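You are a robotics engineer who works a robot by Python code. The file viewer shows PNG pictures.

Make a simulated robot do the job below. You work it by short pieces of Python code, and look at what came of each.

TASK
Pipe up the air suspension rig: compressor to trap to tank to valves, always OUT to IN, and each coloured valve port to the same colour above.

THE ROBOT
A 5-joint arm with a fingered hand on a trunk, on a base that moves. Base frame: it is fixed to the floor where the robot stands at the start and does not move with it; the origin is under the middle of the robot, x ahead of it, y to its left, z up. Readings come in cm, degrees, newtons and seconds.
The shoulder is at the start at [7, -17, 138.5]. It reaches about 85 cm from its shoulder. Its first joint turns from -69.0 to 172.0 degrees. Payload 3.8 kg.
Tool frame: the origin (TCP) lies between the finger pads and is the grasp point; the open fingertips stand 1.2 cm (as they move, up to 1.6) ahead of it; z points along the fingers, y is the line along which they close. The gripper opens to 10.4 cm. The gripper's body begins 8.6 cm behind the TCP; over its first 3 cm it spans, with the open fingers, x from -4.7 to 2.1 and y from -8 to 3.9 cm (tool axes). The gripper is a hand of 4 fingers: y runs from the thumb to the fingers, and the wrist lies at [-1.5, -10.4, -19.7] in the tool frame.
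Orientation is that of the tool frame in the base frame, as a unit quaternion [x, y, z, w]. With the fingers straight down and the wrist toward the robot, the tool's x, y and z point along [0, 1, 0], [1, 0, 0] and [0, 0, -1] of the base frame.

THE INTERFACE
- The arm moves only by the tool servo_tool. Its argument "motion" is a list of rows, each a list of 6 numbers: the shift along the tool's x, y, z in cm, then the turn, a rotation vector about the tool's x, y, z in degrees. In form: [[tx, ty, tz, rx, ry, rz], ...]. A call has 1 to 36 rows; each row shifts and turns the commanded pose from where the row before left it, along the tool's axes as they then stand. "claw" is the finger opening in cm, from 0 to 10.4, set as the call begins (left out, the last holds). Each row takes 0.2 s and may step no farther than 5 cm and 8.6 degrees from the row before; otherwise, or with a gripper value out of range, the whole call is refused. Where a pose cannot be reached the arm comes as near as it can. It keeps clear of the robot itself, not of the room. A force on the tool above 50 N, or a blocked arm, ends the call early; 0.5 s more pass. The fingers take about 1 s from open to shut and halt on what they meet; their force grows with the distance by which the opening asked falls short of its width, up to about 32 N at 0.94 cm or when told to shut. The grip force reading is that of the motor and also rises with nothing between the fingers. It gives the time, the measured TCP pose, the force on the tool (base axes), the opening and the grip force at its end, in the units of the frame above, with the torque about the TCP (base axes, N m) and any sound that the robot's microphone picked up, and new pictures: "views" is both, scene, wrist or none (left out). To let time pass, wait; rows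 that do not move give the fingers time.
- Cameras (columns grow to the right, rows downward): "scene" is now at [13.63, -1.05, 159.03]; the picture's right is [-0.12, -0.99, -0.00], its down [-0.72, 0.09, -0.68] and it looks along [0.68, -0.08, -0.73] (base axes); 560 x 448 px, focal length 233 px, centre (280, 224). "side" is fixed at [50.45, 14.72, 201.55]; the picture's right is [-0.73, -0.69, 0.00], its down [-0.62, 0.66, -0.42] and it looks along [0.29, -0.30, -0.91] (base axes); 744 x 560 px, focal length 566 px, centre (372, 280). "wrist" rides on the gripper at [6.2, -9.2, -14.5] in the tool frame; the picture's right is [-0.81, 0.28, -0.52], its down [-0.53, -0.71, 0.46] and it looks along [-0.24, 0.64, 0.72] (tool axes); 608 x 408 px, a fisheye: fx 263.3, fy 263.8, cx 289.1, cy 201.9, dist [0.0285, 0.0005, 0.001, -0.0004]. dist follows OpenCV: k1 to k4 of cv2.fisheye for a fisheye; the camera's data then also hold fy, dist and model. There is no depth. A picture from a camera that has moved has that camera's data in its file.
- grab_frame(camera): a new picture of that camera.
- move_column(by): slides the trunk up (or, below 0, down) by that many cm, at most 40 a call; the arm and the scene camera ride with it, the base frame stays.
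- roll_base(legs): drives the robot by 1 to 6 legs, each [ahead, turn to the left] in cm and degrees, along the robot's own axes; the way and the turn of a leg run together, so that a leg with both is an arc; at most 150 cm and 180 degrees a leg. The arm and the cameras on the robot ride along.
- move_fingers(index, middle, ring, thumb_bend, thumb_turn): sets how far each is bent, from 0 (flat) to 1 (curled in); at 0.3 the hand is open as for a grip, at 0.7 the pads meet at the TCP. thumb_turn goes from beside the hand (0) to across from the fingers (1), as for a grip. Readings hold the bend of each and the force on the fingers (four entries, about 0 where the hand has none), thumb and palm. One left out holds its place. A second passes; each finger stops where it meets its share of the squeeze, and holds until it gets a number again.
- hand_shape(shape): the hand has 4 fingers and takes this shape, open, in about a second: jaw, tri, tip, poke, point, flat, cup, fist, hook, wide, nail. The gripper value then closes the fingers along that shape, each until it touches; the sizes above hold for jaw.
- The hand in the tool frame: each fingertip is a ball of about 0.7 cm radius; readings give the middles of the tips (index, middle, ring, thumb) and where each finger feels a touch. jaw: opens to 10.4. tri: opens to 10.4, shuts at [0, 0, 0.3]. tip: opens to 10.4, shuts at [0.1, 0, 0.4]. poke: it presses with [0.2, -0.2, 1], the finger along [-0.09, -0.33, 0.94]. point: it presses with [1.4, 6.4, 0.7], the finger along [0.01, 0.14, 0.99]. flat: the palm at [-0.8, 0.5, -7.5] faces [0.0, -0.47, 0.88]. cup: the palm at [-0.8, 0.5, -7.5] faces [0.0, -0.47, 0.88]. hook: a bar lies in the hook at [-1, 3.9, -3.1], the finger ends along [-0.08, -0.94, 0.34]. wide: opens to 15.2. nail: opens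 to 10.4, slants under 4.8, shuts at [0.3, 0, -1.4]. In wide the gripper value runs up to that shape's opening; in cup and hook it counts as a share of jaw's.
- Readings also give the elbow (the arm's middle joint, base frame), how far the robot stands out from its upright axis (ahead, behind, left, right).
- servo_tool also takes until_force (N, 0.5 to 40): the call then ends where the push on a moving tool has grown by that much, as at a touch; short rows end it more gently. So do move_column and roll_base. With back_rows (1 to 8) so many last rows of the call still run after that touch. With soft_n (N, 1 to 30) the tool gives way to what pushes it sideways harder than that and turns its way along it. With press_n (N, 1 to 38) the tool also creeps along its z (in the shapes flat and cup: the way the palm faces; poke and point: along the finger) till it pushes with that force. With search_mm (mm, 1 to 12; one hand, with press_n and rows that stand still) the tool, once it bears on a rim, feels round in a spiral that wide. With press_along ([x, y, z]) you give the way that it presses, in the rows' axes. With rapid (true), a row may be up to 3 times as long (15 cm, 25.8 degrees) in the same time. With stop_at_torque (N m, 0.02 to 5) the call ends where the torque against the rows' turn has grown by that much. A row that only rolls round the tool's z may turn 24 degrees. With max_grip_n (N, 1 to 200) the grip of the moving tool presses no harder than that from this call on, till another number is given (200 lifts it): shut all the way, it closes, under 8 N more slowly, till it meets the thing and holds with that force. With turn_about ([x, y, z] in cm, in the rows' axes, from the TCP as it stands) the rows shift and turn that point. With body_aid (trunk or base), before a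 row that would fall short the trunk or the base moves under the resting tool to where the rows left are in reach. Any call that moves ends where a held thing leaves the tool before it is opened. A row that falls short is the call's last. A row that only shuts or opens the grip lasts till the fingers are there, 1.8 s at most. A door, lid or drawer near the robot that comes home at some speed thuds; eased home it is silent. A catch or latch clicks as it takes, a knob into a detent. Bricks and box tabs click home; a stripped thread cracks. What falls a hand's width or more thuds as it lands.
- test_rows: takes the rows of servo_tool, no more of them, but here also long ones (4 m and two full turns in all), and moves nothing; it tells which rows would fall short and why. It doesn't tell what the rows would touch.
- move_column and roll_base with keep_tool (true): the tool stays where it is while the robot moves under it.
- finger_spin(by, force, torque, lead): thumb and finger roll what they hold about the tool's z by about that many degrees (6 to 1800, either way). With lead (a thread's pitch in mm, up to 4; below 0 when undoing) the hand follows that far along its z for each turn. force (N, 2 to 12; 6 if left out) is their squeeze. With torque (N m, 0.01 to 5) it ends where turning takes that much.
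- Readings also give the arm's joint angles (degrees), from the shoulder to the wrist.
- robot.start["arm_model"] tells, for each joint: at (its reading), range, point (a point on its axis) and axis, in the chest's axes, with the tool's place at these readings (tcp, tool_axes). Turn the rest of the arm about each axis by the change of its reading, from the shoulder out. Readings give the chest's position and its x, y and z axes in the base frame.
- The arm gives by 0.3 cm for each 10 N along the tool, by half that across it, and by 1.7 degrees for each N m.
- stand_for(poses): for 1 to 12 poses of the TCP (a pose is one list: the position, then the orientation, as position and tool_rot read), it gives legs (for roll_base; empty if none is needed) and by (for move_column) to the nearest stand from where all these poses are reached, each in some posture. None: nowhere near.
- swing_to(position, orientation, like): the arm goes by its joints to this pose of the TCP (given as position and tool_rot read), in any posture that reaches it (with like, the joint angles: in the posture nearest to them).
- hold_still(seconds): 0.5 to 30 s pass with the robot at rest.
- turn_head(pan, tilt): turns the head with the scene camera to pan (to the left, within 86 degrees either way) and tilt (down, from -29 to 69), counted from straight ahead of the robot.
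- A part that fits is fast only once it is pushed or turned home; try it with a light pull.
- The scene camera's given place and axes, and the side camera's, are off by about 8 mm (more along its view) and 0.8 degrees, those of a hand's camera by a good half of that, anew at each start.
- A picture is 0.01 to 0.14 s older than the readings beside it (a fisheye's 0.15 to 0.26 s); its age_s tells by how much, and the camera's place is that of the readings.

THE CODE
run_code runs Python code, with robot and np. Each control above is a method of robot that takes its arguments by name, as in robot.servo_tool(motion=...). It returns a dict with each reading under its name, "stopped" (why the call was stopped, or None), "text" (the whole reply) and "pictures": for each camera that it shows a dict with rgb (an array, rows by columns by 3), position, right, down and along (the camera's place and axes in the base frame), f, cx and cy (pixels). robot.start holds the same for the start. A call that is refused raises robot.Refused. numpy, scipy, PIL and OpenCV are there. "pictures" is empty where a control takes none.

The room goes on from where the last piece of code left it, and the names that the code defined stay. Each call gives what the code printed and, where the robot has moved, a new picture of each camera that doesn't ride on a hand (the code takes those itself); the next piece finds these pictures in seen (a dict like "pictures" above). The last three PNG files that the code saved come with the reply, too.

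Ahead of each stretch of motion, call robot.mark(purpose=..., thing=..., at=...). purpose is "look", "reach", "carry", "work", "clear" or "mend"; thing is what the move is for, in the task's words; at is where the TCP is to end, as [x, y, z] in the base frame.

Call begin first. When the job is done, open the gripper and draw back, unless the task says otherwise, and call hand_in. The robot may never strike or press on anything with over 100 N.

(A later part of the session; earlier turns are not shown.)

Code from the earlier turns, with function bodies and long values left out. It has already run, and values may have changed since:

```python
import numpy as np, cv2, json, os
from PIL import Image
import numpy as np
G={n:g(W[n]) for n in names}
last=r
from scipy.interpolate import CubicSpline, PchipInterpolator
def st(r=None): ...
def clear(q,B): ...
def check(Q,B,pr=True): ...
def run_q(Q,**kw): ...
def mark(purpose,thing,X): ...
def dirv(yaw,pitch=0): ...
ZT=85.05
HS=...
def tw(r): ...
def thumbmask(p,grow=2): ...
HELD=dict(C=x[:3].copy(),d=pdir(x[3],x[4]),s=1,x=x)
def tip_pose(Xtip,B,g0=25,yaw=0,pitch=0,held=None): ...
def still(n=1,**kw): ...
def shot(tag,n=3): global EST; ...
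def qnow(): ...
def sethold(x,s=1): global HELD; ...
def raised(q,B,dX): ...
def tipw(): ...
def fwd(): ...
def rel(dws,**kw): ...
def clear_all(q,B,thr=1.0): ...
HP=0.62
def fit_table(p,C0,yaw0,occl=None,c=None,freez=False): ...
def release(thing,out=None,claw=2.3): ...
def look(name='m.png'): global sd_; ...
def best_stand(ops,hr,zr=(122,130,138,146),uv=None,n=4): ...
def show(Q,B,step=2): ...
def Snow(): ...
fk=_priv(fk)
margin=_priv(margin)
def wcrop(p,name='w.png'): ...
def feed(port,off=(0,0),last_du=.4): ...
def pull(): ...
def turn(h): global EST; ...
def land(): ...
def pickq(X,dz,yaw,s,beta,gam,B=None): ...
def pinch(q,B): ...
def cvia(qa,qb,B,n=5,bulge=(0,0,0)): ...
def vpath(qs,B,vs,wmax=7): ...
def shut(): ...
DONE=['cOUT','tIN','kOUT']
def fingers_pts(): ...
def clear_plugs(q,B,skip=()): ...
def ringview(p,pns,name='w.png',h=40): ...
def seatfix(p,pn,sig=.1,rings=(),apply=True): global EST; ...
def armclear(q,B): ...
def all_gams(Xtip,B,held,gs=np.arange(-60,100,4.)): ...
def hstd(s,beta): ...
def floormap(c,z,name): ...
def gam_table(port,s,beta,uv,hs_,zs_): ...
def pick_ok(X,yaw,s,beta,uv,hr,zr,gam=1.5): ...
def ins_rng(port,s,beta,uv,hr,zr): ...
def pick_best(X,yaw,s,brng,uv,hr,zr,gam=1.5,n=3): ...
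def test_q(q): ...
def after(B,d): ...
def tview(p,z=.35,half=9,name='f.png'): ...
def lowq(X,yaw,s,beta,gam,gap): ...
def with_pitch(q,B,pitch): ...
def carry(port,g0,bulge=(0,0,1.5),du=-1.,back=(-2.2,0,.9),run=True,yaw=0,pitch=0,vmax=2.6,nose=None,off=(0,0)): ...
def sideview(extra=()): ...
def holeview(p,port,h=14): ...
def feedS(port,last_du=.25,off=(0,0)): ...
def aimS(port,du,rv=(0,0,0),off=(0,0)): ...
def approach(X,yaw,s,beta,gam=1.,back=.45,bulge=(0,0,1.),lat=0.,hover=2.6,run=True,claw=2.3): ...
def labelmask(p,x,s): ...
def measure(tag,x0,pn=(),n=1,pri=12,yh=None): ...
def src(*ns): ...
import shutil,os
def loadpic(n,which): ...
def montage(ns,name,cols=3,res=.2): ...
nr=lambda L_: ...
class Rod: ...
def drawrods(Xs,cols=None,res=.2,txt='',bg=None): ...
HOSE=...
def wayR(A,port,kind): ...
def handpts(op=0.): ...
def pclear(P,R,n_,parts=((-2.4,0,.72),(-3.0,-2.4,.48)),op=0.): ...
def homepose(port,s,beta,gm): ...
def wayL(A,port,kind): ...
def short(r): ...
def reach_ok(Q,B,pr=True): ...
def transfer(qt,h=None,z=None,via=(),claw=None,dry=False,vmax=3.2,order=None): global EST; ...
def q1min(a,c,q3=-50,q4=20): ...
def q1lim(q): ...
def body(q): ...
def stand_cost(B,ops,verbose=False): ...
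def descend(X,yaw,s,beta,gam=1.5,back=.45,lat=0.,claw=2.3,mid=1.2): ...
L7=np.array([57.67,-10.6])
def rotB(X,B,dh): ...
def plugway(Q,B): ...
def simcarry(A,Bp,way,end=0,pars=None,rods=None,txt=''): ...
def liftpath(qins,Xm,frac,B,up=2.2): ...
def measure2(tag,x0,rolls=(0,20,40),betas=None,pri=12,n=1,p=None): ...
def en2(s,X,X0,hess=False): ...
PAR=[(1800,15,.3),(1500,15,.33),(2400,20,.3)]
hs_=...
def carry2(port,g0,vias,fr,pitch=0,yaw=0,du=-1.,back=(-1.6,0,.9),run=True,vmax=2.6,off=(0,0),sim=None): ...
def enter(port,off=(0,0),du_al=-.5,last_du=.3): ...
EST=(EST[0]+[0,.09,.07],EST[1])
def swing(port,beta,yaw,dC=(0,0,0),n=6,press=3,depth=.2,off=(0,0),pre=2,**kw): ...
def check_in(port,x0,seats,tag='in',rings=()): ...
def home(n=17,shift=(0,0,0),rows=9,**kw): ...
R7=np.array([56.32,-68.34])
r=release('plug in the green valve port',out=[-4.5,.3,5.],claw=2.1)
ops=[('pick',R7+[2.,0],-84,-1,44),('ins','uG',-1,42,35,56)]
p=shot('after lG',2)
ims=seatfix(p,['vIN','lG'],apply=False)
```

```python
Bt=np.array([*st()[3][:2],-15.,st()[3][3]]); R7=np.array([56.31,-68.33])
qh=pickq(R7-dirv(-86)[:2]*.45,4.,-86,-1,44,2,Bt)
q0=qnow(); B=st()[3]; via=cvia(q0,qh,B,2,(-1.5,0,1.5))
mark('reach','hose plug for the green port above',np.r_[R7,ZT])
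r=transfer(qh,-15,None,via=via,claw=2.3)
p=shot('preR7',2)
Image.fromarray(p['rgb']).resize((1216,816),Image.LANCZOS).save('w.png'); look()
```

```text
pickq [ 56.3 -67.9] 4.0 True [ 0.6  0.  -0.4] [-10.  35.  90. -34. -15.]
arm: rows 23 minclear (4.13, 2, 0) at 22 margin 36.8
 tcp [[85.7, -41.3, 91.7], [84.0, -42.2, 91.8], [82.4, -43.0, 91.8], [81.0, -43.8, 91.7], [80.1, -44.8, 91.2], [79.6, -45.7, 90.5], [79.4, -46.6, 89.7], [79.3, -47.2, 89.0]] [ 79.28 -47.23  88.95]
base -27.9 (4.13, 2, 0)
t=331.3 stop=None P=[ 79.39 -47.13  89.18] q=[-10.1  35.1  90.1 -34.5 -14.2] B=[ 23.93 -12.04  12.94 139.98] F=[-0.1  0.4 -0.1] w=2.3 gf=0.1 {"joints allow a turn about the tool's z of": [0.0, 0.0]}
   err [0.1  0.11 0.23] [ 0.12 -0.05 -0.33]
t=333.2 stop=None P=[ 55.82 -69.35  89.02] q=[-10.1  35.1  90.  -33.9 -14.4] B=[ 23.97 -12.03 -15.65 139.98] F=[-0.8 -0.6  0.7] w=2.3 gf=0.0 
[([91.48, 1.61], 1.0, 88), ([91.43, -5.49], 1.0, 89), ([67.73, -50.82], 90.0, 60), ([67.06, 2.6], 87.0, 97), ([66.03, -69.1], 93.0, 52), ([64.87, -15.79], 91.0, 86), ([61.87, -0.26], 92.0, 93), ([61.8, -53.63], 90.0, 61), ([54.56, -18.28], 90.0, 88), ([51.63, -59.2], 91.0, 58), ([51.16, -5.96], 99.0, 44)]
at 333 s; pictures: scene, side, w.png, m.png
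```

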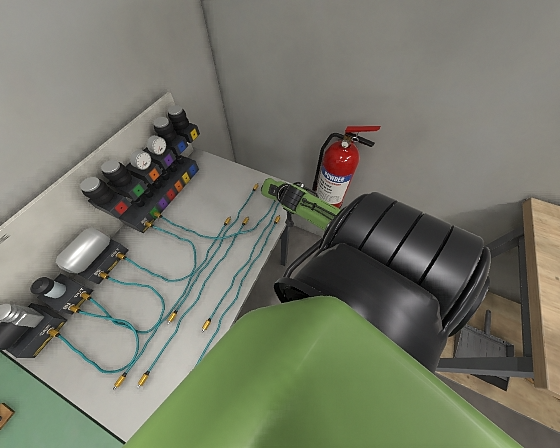

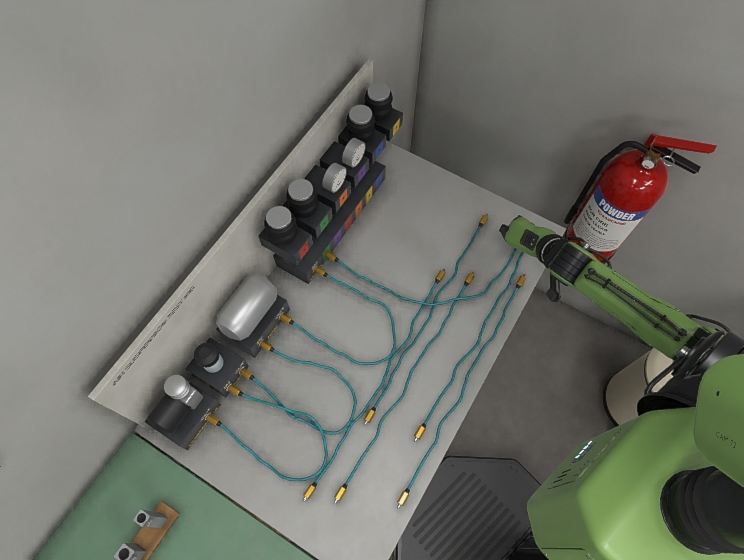

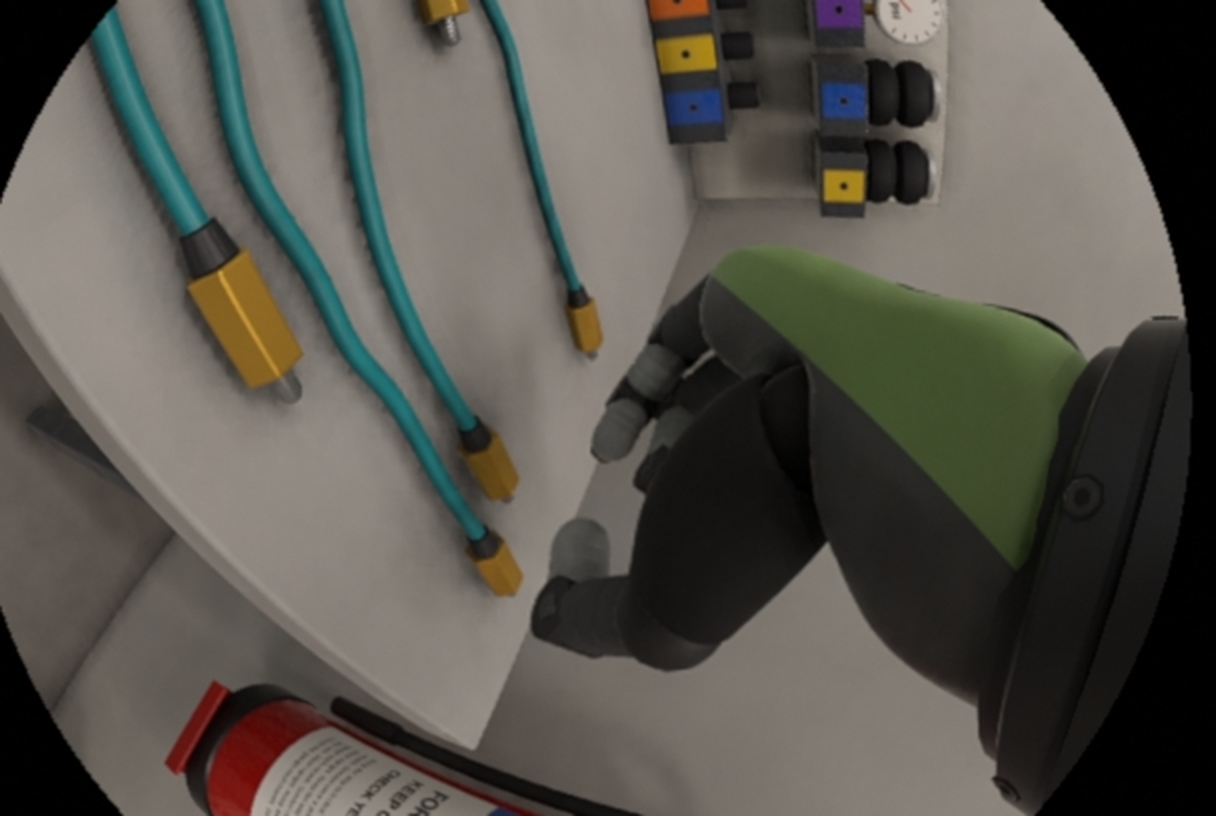

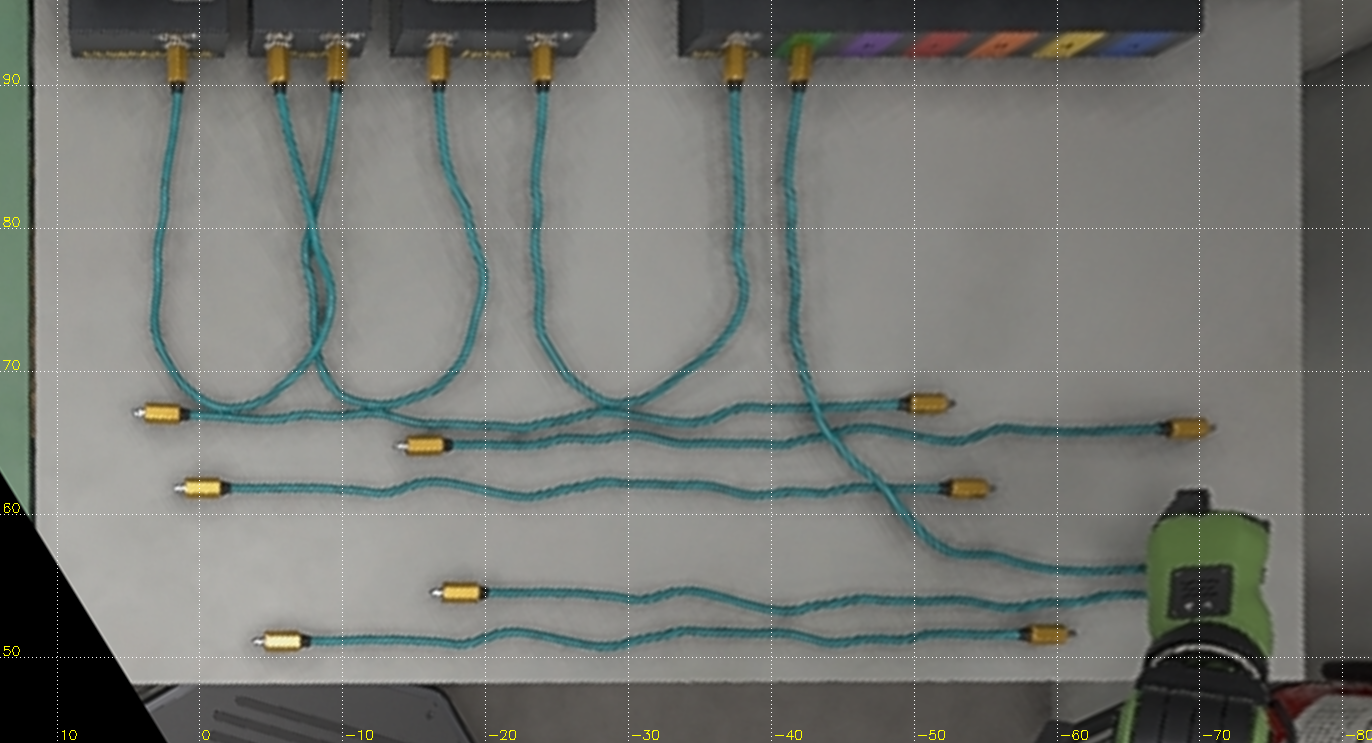

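```python
Ct,yt,img=fit_table(p,np.r_[R7,ZT+HP],-86,occl=thumbmask(p)); Image.fromarray(img).save('h.png')
def plough(X,yaw,s,beta,dn,gam=2.5,back=.45,claw=2.3,hi=.55,dyaw=0,along=0.,run=True):
    """come down round the plug, slide it sideways by dn with the trailing tip, and land"""
    B=st()[3]; d=dirv(yaw)[:2]; n=np.array([-d[1],d[0]]); Xp=np.array(X[:2])-d*back; sg=np.sign(dn); Xe=Xp+n*(dn+.4*sg)+d*along
    qs=[pickq(Xp+n*.1*sg,1.7,yaw,s,beta,gam),pickq(Xp+n*.25*sg,hi+.08,yaw,s,beta,gam),pickq((Xp+Xe)/2+n*.2*sg,hi,yaw+dyaw/2,s,beta,gam),pickq(Xe,hi-.15,yaw+dyaw,s,beta,gam),pickq(Xe-n*.12*sg,.15,yaw+dyaw,s,beta,gam)]
    Q=vpath([qnow()]+qs,B,[1.1,.8,.35,.45,.3,.2]); m=check(Q,B); assert m>.1 and reach_ok(Q,B)
    if not run: return Q
    r=run_q(Q,claw=claw); assert not short(r) and not r['stopped']; return land()
Q=plough((Ct[:2]+R7)/2,-86,-1,44,2.,dyaw=3,run=False)
```

```text
table plug [ 56.42 -68.45  85.67] yaw -86.3  cost/n 0.14
   pickq [ 56.4 -67.9] 1.7 True [ 0.8  0.  -0.5] [ -7.  32.  84. -31. -19.]
   pickq [ 56.6 -67.9] 0.63 True [ 1.1  0.  -0.7] [ -7.  31.  81. -29. -20.]
   pickq [ 57.7 -67.8] 0.55 True [ 0.2  0.  -0.1] [ -5.  30.  80. -28. -22.]
   pickq [ 58.7 -67.8] 0.4 True [-0.6 -0.   0.4] [ -3.  28.  78. -28. -24.]
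   pickq [ 58.6 -67.8] 0.15 True [-0.6 -0.   0.3] [ -3.  28.  78. -27. -24.]
rows 12 minclear (0.25, 2, 0) at 11 margin 51.4
 tcp [[56.2, -69.2, 88.1], [56.4, -69.1, 87.2], [56.5, -69.1, 86.4], [56.6, -69.1, 85.8], [56.7, -69.1, 85.5], [57.1, -69.1, 85.5], [57.5, -69.0, 85.5], [57.9, -69.0, 85.5], [58.3, -69.0, 85.5], [58.7, -69.0, 85.6], [58.8, -69.0, 85.3], [58.7, -69.0, 85.1]] [ 58.7  -68.97  85.12]
at 333 s; pictures: scene, side, h.png
```

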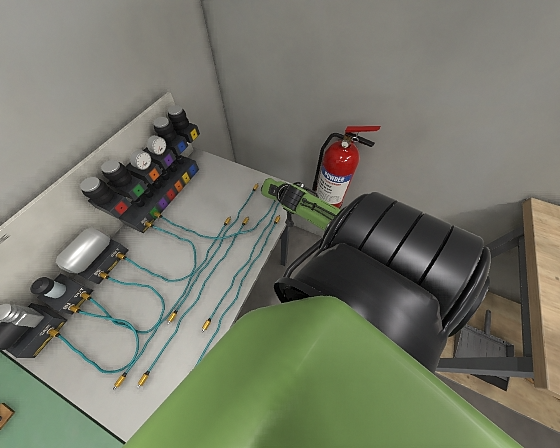

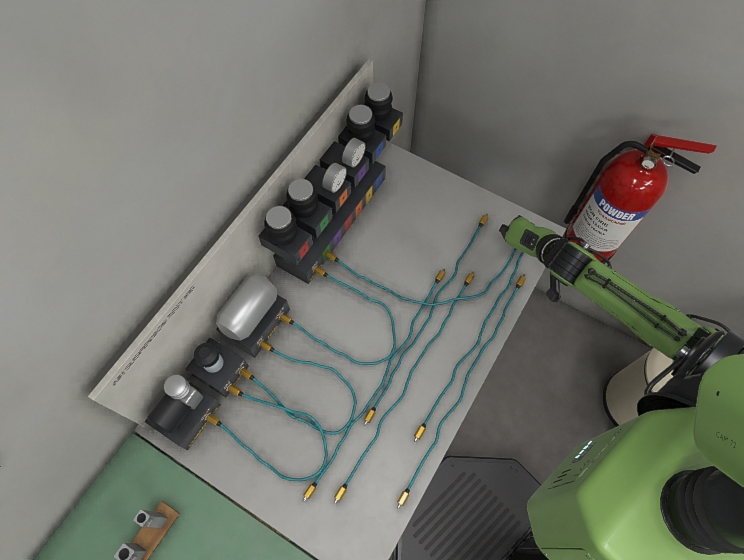

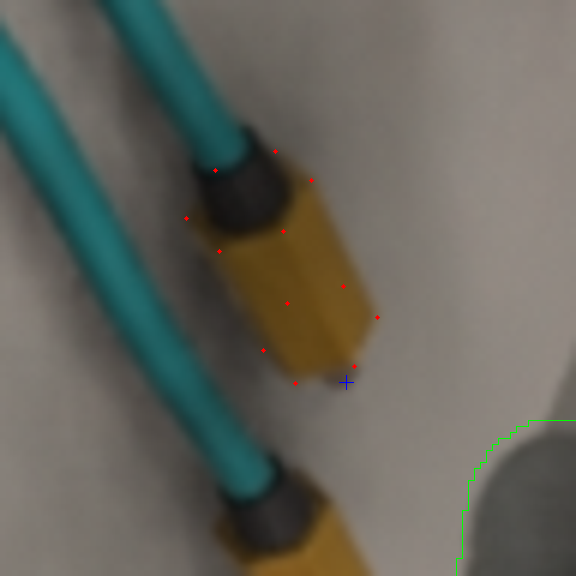

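```python
r=plough((Ct[:2]+R7)/2,-86,-1,44,2.,dyaw=3)
p=shot('R7down',1); wcrop(p)
C2,y2,img=fit_table(p,np.r_[R7+[2,0],ZT+HP],-83,occl=thumbmask(p)); Image.fromarray(img).save('h.png')
def relplug(C,yaw):
    P,R=EST; tips=np.array(last['fingertips']); M=P+R@((tips[0]+tips[3])/2); d=dirv(yaw); n=np.array([-d[1],d[0],0]); s=HELD['s']
    print('   pinch behind centre',round((C-M)@d,2),'lat',round((M-C)@n,2),'hand yaw',round(np.degrees(np.arctan2(-s*R[0,1],s*R[1,1])) -0,1), 'ball z',[(P+R@t)[2].round(2) for t in tips[[0,3]]])
HELD['s']=-1; relplug(C2,y2)
```

```text
pickq [ 56.4 -67.9] 1.7 True [ 0.8  0.  -0.5] [ -7.  32.  84. -31. -19.]
   pickq [ 56.6 -67.9] 0.63 True [ 1.1  0.  -0.7] [ -7.  31.  81. -29. -20.]
   pickq [ 57.7 -67.8] 0.55 True [ 0.2  0.  -0.1] [ -5.  30.  80. -28. -22.]
   pickq [ 58.7 -67.8] 0.4 True [-0.6 -0.   0.4] [ -3.  28.  78. -28. -24.]
   pickq [ 58.6 -67.8] 0.15 True [-0.6 -0.   0.3] [ -3.  28.  78. -27. -24.]
rows 12 minclear (0.25, 2, 0) at 11 margin 51.4
 tcp [[56.2, -69.2, 88.1], [56.4, -69.1, 87.2], [56.5, -69.1, 86.4], [56.6, -69.1, 85.8], [56.7, -69.1, 85.5], [57.1, -69.1, 85.5], [57.5, -69.0, 85.5], [57.9, -69.0, 85.5], [58.3, -69.0, 85.5], [58.7, -69.0, 85.6], [58.8, -69.0, 85.3], [58.7, -69.0, 85.1]] [ 58.7  -68.97  85.12]
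t=335.9 stop=None P=[ 58.67 -68.99  85.06] q=[ -3.2  28.5  77.8 -26.9 -24.1] B=[ 23.9  -12.03 -15.61 139.98] F=[-0.5 -0.3  1. ] w=2.31 gf=0.0 {"joints allow a turn about the tool's z of": [0.0, 0.0]}
   err [-0.04 -0.02 -0.06] [ 0.01 -0.05  0.04]
t=336.7 stop=None P=[ 58.71 -68.88  84.89] q=[ -3.1  28.4  77.3 -26.4 -24.2] B=[ 24.08 -11.94 -15.61 140.05] F=[-0.  -1.5  3.7] w=2.37 gf=0.0 {'mean force': [-0.19, -0.36, 1.63], 'touch': [[0.6, 1.51, -0.69], None, None, None], "joints allow a turn about the tool's z of": [0.0, 0.0]}
   touch w [array([ 60.11, -67.8 ,  84.9 ]), None, None, None] balls [array([ 60.51, -67.53,  85.69]), array([ 56.64, -67.93,  85.87])] ff [3.0, 0.0, 0.1, 0.0, 0.1, 0.0]
   torque [ 0.04 -0.02  0.03]
table plug [ 57.91 -68.28  85.67] yaw -82.4  cost/n 0.31
   pinch behind centre 0.43 lat 0.79 hand yaw 96.5 ball z [np.float64(85.76), np.float64(85.94)]
at 337 s; pictures: scene, side, w.png, h.png
```

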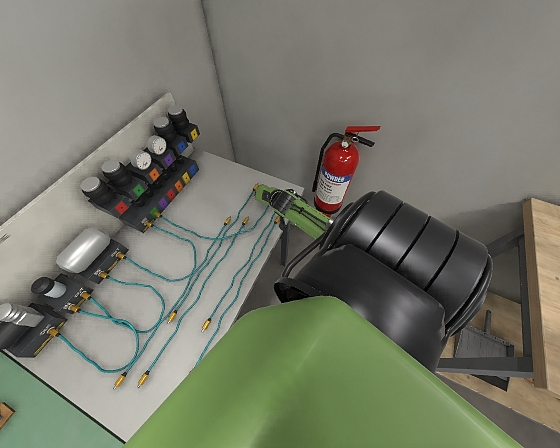

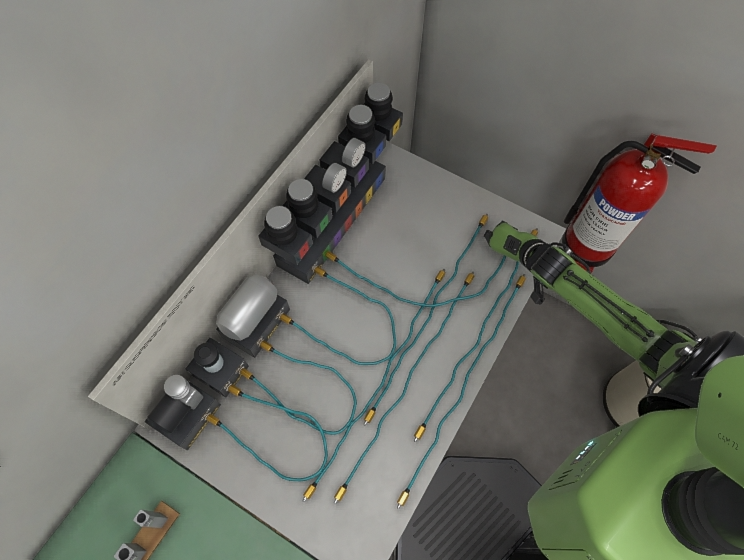

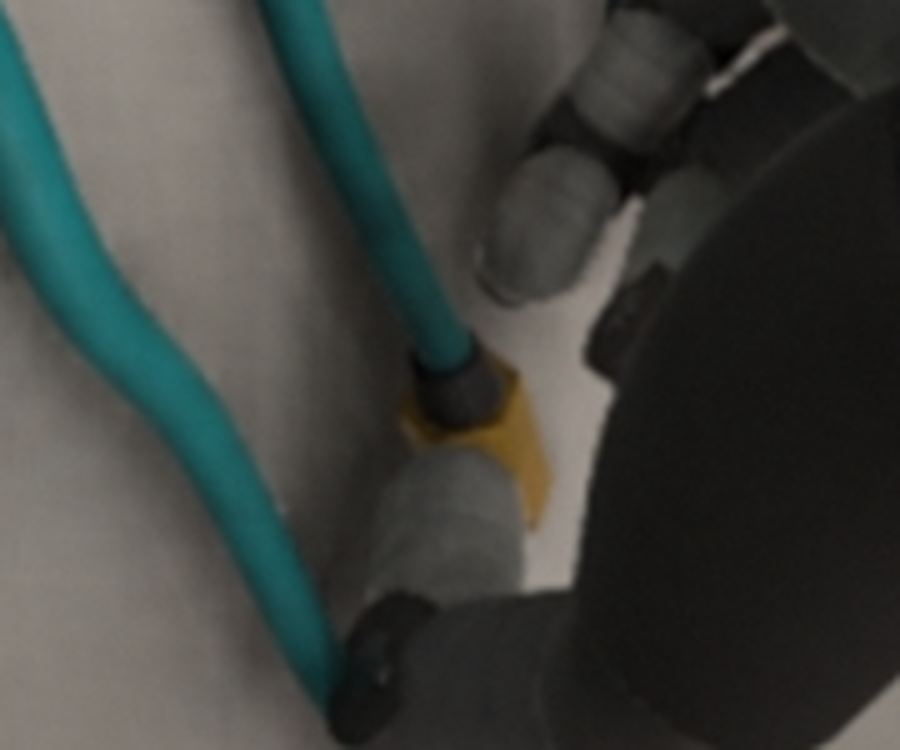

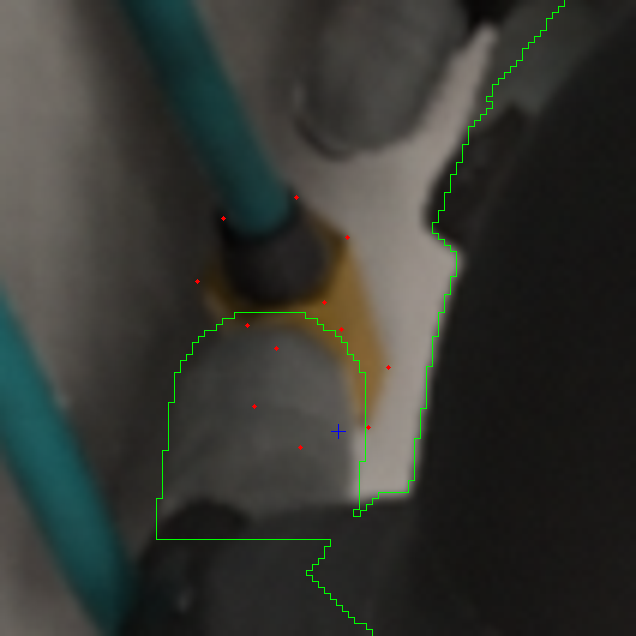

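```python
mark('carry','hose plug to the green port above',G['uG']-[1,0,0])
r=shut()
sethold([.1,-.1,-.95,42,0,5],-1); B=st()[3]
o=tip_pose(G['uG']+[-1,0,0],B,47); print(o['gam'],o['q'])
RG7=[]
for pa in PAR:
    a=Rod(L7,HOSE[7][1],*pa); pts=np.array([[90.95,-41.35,87.6],[86,-41.2,87.2],[80,-41.2,86.2],[72,-41.7,85.6],[66,-43.5,85.9],[62,-47.5,85.9],[58.2,-51.5,85.5],[57,-57,85.45],[57.3,-62,85.45],[58.3,-68.3,85.7]])
    def setshape(a,pts):
        t=np.r_[0,np.cumsum(np.linalg.norm(np.diff(pts,axis=0),axis=1))]; a.X=CubicSpline(t,pts)(np.linspace(0,t[-1],a.N+1)); return t[-1]
    print(setshape(a,pts)); a.clamp(0,G['lG']-[1.2,0,0],[1,0,0]); a.clamp(1,pts[-1],dirv(-82)); a.step().step(); RG7.append(a)
```

```text
t=339.2 stop=None P=[ 58.66 -68.8   85.04] q=[ -3.3  28.5  77.8 -26.7 -24.1] B=[ 24.07 -11.94 -15.61 140.04] F=[-1.1 -0.8  3.5] w=0.69 gf=32.2 {'mean force': [-0.47, -0.14, 3.1], 'touch': [[-0.01, 0.63, -0.89], None, None, [0.22, -0.82, -1.05]], "joints allow a turn about the tool's z of": [0.0, 0.0]}
   touch w [array([ 59.24, -68.12,  85.66]), None, None, array([ 57.76, -68.01,  85.67])] balls [array([ 59.52, -67.57,  85.74]), array([ 57.4 , -67.69,  85.92])] ff [27.2, 0.1, 0.0, 0.0, 28.4, 0.0]
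46.846626181178124 [  38.4    -7.13   62.06  -68.77 -131.64]
53.57151128956668
53.57151128956668
53.57151128956668
at 339 s; pictures: scene, side
```

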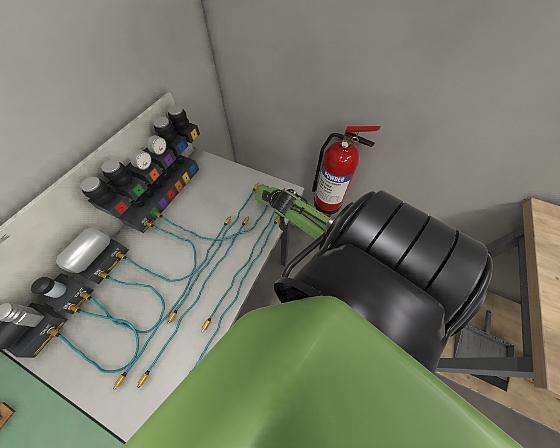

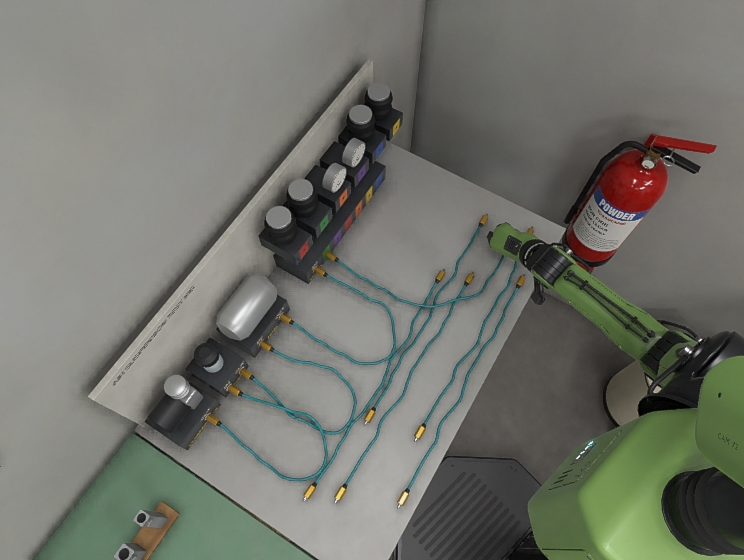

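```python
def carry3(port,g0,vias,fr,up=2.2,pitch=0,yaw=0,du=-1.,back=(-2.,0,.3),run=True,vmax=2.6,pr=True):
    B=st()[3]; o=tip_pose(G[port]+[du,0,0],B,g0,yaw,pitch); q0=qnow()
    print('   gam',round(o['gam'],1),'lean',round(np.degrees(np.arcsin(o['R'][0,2])),1),o['q'].round(0),clear_all(o['q'],B,1.5),clear_plugs(o['q'],B))
    vs_=[raised(q0,B,np.array([0,0,up]))] if up else []
    for X,f in list(zip(vias,fr))+[(pinch(o['q'],B)+np.array(back),.95)]:
        q=q0+(o['q']-q0)*f
        for k in range(2): q=raised(q,B,np.array(X)-pinch(q,B))
        vs_.append(q)
    Q=vpath([q0]+vs_+[o['q']],B,([.6,1.3] if up else [.9])+[vmax]*len(vias)+[1.3,.5],wmax=6.5)
    if pr: show(Q,B,3)
    m=min(clear(q,B) for q in Q[1:]); mp=min((clear_plugs(q,B) for q in Q),key=lambda a:a[0]); ok=reach_ok(Q,B); print('   rows',len(Q),m,mp,'margin',round(min(margin(q) for q in Q),1),ok)
    if not run: return Q
    assert m[0]>.3 and mp[0]>0 and ok
    r=run_q(Q+[Q[-1]]); tw(r); return r
def handdist(Q,B,hist):
    """least gap between the hand's body and the carried hose (beyond its first 6 cm)"""
    out=[]
    for q,k in zip(Q,np.linspace(0,len(hist)-1,len(Q)).astype(int)):
        P,R=fk(q,B)[:2]; X=P+HS[9:,:3]@R.T; Y=hist[k]; i=np.linalg.norm(Y-(P+R@HELD['C']),axis=1)>6
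        out.append((np.linalg.norm(X[:,None]-Y[None,i],axis=-1)-HS[9:,3:4]).min())
    return np.round(out,1)
ims=[]
for vias,fr in (([(64,-66,96),(74,-58,103),(83,-48,102)],[.15,.42,.72]),([(64,-62,100),(72,-52,110),(83,-45,105)],[.15,.42,.72])):
    Q=carry3('uG',47,vias,fr,run=False)
    rs,im=simcarry(None,None,plugway(Q[1::2]+[Q[-1]],B)+[np.r_[G['uG']-[1.2,0,0],0,0]],end=1,rods=RG7[:1])
    hs_=rs[0].hist; ims.append(drawrods(hs_[::7]+[rs[0].X],[(0,0,255)]*len(hs_[::7])+[(255,0,0)])); print(rs[0].X[::2].round(1).tolist()); print(handdist(Q,B,hs_))
Image.fromarray(np.hstack(ims)).save('a.png')
```

```text
gam 46.8 lean 42.0 [  38.   -7.   62.  -69. -132.] [] (8.85, 'vIN', [0.5, 4.6, -3.6])
[ 58.7 -70.3  86.3] yaw -83 pitch 2 gam 2 [ -4.  29.  79. -27. -23.] (0.79, 2, 0)
[ 59.5 -69.7  89.4] yaw -84 pitch 3 gam 3 [ -4.  30.  86. -35. -23.] (3.76, 2, 0)
[ 62.6 -68.9  93.8] yaw -81 pitch 6 gam 7 [  0.  29.  92. -45. -31.] (7.83, 2, 0)
[ 67.6 -66.5  98.2] yaw -73 pitch 7 gam 19 [ 11.  22.  93. -63. -51.] (11.51, 2, 0)
[ 73.1 -61.9 101.6] yaw -63 pitch 5 gam 25 [ 19.  15.  93. -72. -66.] (14.64, 2, 0)
[ 78.9 -57.6 104.5] yaw -50 pitch 7 gam 27 [ 25.   8.  91. -73. -80.] (10.75, 7, 13)
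[ 83.9 -51.6 102.6] yaw -35 pitch 4 gam 33 [ 30.   1.  81. -74. -96.] (6.66, 7, 13)
[ 87.3 -45.3 101.3] yaw -17 pitch 2 gam 39 [  33.   -5.   75.  -73. -114.] (4.34, 7, 11)
[ 89.7 -42.1 100.1] yaw -3 pitch 0 gam 45 [  36.   -7.   67.  -71. -128.] (3.02, 7, 11)
[ 91.2 -42.  100. ] yaw 0 pitch 0 gam 47 [  38.   -7.   62.  -69. -132.] (1.8, 7, 11)
   rows 27 (1.6, 2, 0) (8.85, 'vIN', [0.5, 4.6, -3.6]) margin 15.9 True
Traceback (most recent call last):
  File "code225", line 25, in <module>
    rs,im=simcarry(None,None,plugway(Q[1::2]+[Q[-1]],B)+[np.r_[G['uG']-[1.2,0,0],0,0]],end=1,rods=RG7[:1])
          ~~~~~~~~^^^^^^^^^^^^^^^^^^^^^^^^^^^^^^^^^^^^^^^^^^^^^^^^^^^^^^^^^^^^^^^^^^^^^^^^^^^^^^^^^^^^^^^^
  File "code204", line 4, in simcarry
    rs=[(Rod(A,Bp,*pa) if rods is None else rods[k].copy()).move(end,way,ds=1.) for k,pa in enumerate(pars or PAR)]
                                            ~~~~^^^
IndexError: list index out of range
at 339 s; pictures: scene, side
```

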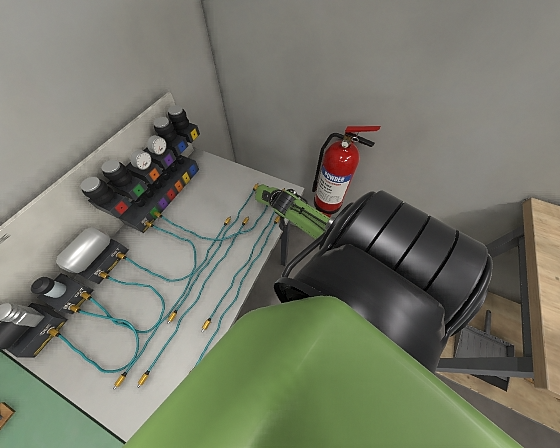

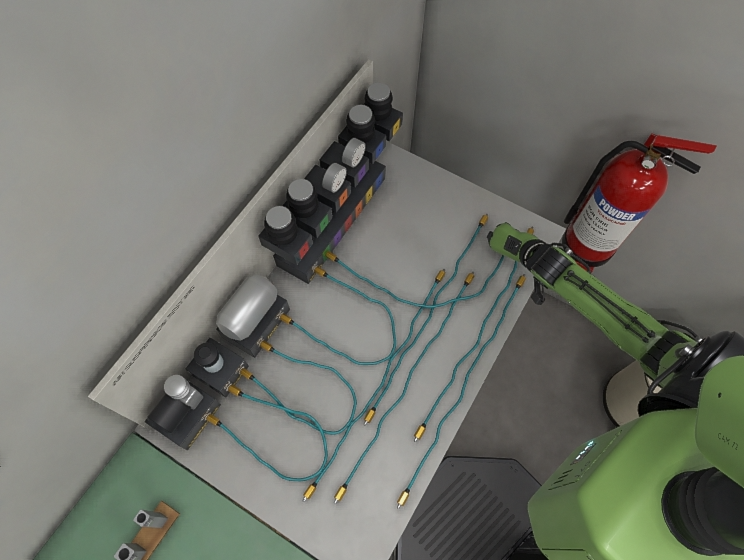

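```python
ims=[]
for vias,fr in (([(64,-66,96),(74,-58,103),(83,-48,102)],[.15,.42,.72]),([(64,-62,100),(72,-52,110),(83,-45,105)],[.15,.42,.72])):
    Q=carry3('uG',47,vias,fr,run=False,pr=False)
    rs,im=simcarry(None,None,plugway(Q[1::2]+[Q[-1]],B)+[np.r_[G['uG']-[1.2,0,0],0,0]],end=1,rods=RG7,pars=PAR[:1])
    hs_=rs[0].hist; ims.append(drawrods(hs_[::7]+[rs[0].X],[(0,0,255)]*len(hs_[::7])+[(255,0,0)])); print(rs[0].X[::2].round(1).tolist()); print(handdist(Q,B,hs_))
Image.fromarray(np.hstack(ims)).save('a.png')
```

```text
gam 46.8 lean 42.0 [  38.   -7.   62.  -69. -132.] [] (8.85, 'vIN', [0.5, 4.6, -3.6])
   rows 27 (1.6, 2, 0) (8.85, 'vIN', [0.5, 4.6, -3.6]) margin 15.9 True
    [([90.9, -41.3, 87.6], 0)]
[[90.9, -41.3, 87.6], [87.1, -41.2, 87.4], [83.4, -40.9, 86.6], [79.7, -40.5, 85.8], [76.0, -40.2, 85.4], [72.2, -40.2, 86.0], [69.2, -40.6, 88.2], [68.1, -41.2, 91.7], [69.4, -41.8, 95.2], [72.2, -42.2, 97.6], [75.8, -42.3, 99.0], [79.5, -42.2, 99.6], [83.3, -42.1, 99.9], [87.1, -42.0, 100.0], [91.0, -42.0, 100.0]]
[4.3 3.1 2.7 2.5 2.3 3.  2.4 2.8 3.1 3.4 3.7 5.1 5.3 5.2 5.5 5.6 5.6 5.5 5.3 3.9 4.2 4.3 4.4 4.3 3.8 4.1 4.6]
   gam 46.8 lean 42.0 [  38.   -7.   62.  -69. -132.] [] (8.85, 'vIN', [0.5, 4.6, -3.6])
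   rows 30 (1.63, 2, 0) (8.85, 'vIN', [0.5, 4.6, -3.6]) margin 15.9 True
Traceback (most recent call last):
  File "code226", line 4, in <module>
    rs,im=simcarry(None,None,plugway(Q[1::2]+[Q[-1]],B)+[np.r_[G['uG']-[1.2,0,0],0,0]],end=1,rods=RG7,pars=PAR[:1])
          ~~~~~~~~^^^^^^^^^^^^^^^^^^^^^^^^^^^^^^^^^^^^^^^^^^^^^^^^^^^^^^^^^^^^^^^^^^^^^^^^^^^^^^^^^^^^^^^^^^^^^^^^^
  File "code204", line 4, in simcarry
    rs=[(Rod(A,Bp,*pa) if rods is None else rods[k].copy()).move(end,way,ds=1.) for k,pa in enumerate(pars or PAR)]
        ~~~~~~~~~~~~~~~~~~~~~~~~~~~~~~~~~~~~~~~~~~~~~~~~~~~~~~~~^^^^^^^^^^^^^^^
  File "code187", line 39, in move
    t=np.r_[0,np.cumsum(np.linalg.norm(np.diff(W_,axis=0)*[1,1,1,.15,.15],axis=1))]; f=PchipInterpolator(t,W_); s.hist=[]
                                                                                       ~~~~~~~~~~~~~~~~~^^^^^^
ValueError: `x` must be strictly increasing sequence.
at 339 s; pictures: scene, side
```

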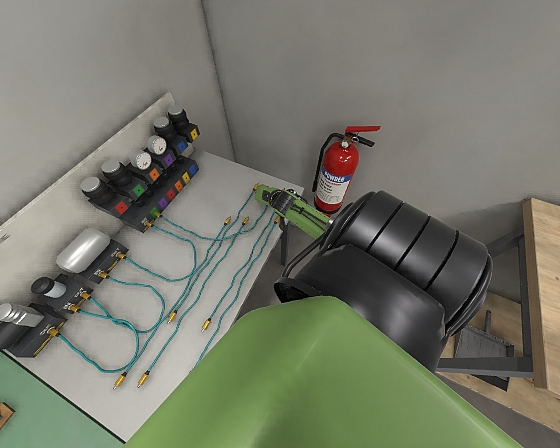

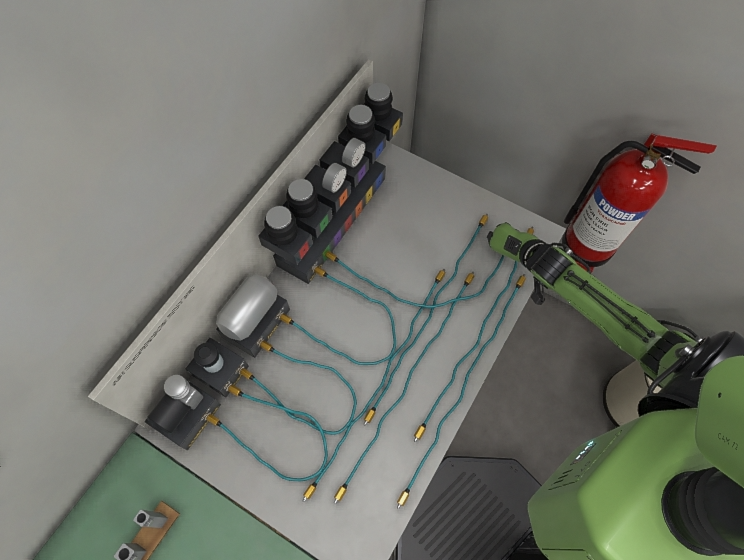

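```python
def pw(Q,B,step=2): return plugway(list(Q[::-1][::step][::-1]),B)
Image.fromarray(cv2.resize(ims[0],None,fx=2,fy=2)).save('a.png')
for h_ in hs_[::5]:
    low=h_[(h_[:,2]<86.9)&(h_[:,0]<72)]; print(h_[-1].round(0),low[[0,-1]].round(1).tolist() if len(low) else None)
```

```text
[ 58. -68.  87.] [[70.2, -42.0, 85.5], [58.4, -68.2, 86.6]]
[ 60. -67.  91.] [[70.2, -41.3, 85.5], [59.4, -50.9, 86.4]]
[ 63. -67.  95.] [[70.3, -41.0, 85.4], [61.8, -48.0, 86.7]]
[ 67. -65.  98.] [[70.3, -41.0, 85.4], [63.9, -44.7, 86.3]]
[ 70. -62. 100.] [[70.2, -40.7, 85.4], [65.1, -42.9, 86.4]]
[ 73. -59. 102.] [[70.3, -40.6, 85.6], [66.8, -41.8, 86.4]]
[ 77. -56. 104.] [[70.3, -40.6, 85.7], [68.5, -41.1, 86.3]]
[ 80. -53. 104.] [[70.3, -40.3, 85.8], [68.5, -40.7, 86.5]]
[ 83. -49. 102.] [[70.3, -40.1, 85.8], [68.5, -40.3, 86.5]]
[ 85. -45. 101.] [[70.3, -39.8, 86.0], [68.6, -39.8, 86.7]]
[ 87. -42. 100.] [[70.3, -39.7, 86.1], [70.3, -39.7, 86.1]]
at 339 s; pictures: a.png
```

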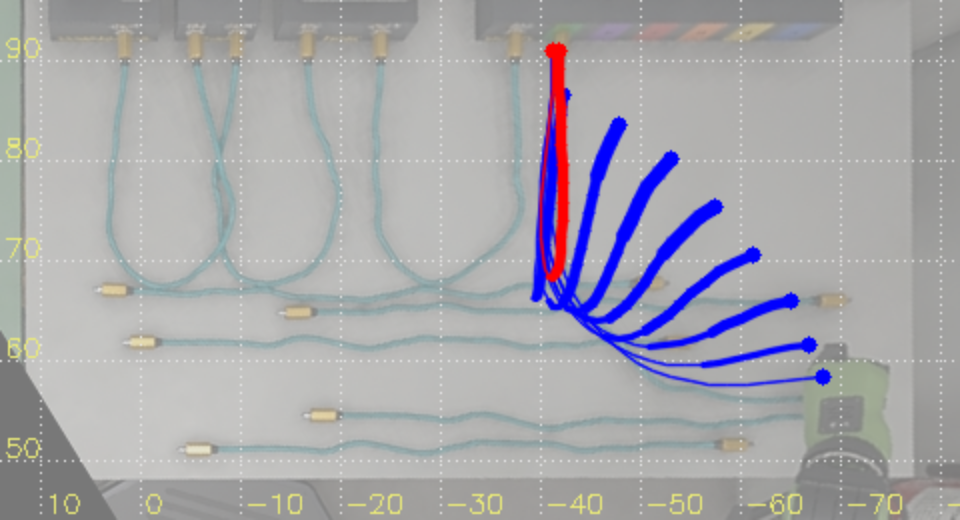

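```python
r=carry3('uG',47,[(64,-66,96),(74,-58,103),(83,-48,102)],[.15,.42,.72],du=-1.2,pr=False)
x,img,p=measure2('R7pre',HELD['x'],betas=(28,42))
ims=seatfix(p,[],rings=['uG','uO','uP','uB']); print(tipw()-G['uG'],Snow()-G['uG'])
Image.fromarray(np.hstack([cv2.resize(img,(400,400)),holeview(p,'uG')])).save('h.png'); os.remove('/tmp/t.png')
Image.fromarray(np.clip(p['rgb']*1.3,0,255).astype(np.uint8)).resize((1216,816),Image.LANCZOS).save('w.png')
```

```text
gam 46.9 lean 42.0 [  38.   -7.   63.  -69. -132.] [] (8.85, 'vIN', [0.5, 4.6, -3.6])
   rows 27 (1.6, 2, 0) (8.85, 'vIN', [0.5, 4.6, -3.6]) margin 15.9 True
t=345.0 stop=None P=[ 89.67 -42.52  99.22] q=[  38.7   -7.    61.4  -68.8 -131.5] B=[ 24.04 -11.97 -15.61 139.93] F=[-0.4  0.3  0.4] w=0.68 gf=14.6 {'touch': [[0.21, 0.47, -1.09], None, None, [0.23, -0.82, -1.17]], "joints allow a turn about the tool's z of": [0.0, 0.0]}
   err [ 0.19 -0.16 -0.25] [-0.01  0.38 -0.17]
   touch w [array([ 88.79, -41.71,  99.34]), None, None, array([ 88.72, -42.56, 100.31])] balls [array([ 88.57, -41.28,  99.06]), array([ 88.48, -42.68, 100.79])] ff [12.3, 0.0, 0.1, 0.0, 12.1, 0.0]
    R7pre 0.35 [-0.38 -0.12 -0.57 35.88 -1.62 15.06] tip [-2.15 -0.18  0.72]
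    R7pre 0.4 [-0.36 -0.15 -0.62 35.88 -1.68 15.95] tip [-2.13 -0.22  0.67]
    R7pre 0.4 [-0.36 -0.14 -0.6  35.88 -1.63 15.74] tip [-2.14 -0.21  0.68]
    R7pre 0.41 [-0.36 -0.15 -0.62 35.88 -1.61 15.49] tip [-2.13 -0.21  0.66]
   tip [ 91.68 -41.89 100.04] S [ 91.43 -41.9  100.02] dir [0.99 0.06 0.09] tmid [ 0.22 -0.17 -1.13]
   port uG [323.1 285.9] 0.28 [0.  0.4 1.1]
   port uO [220.2 330.3] 0.99 [0.   0.07 0.29]
   port uP [141.5 367.4] 0.99 [0.   0.35 0.4 ]
   port uB [ 83.3 390.8] 0.99 [0.   0.69 0.5 ]
   seatfix [-0.11 -0.02 -0.17]
[-0.58  0.06 -0.1 ] [-0.83  0.04 -0.13]
at 345 s; pictures: scene, side, h.png, w.png
```

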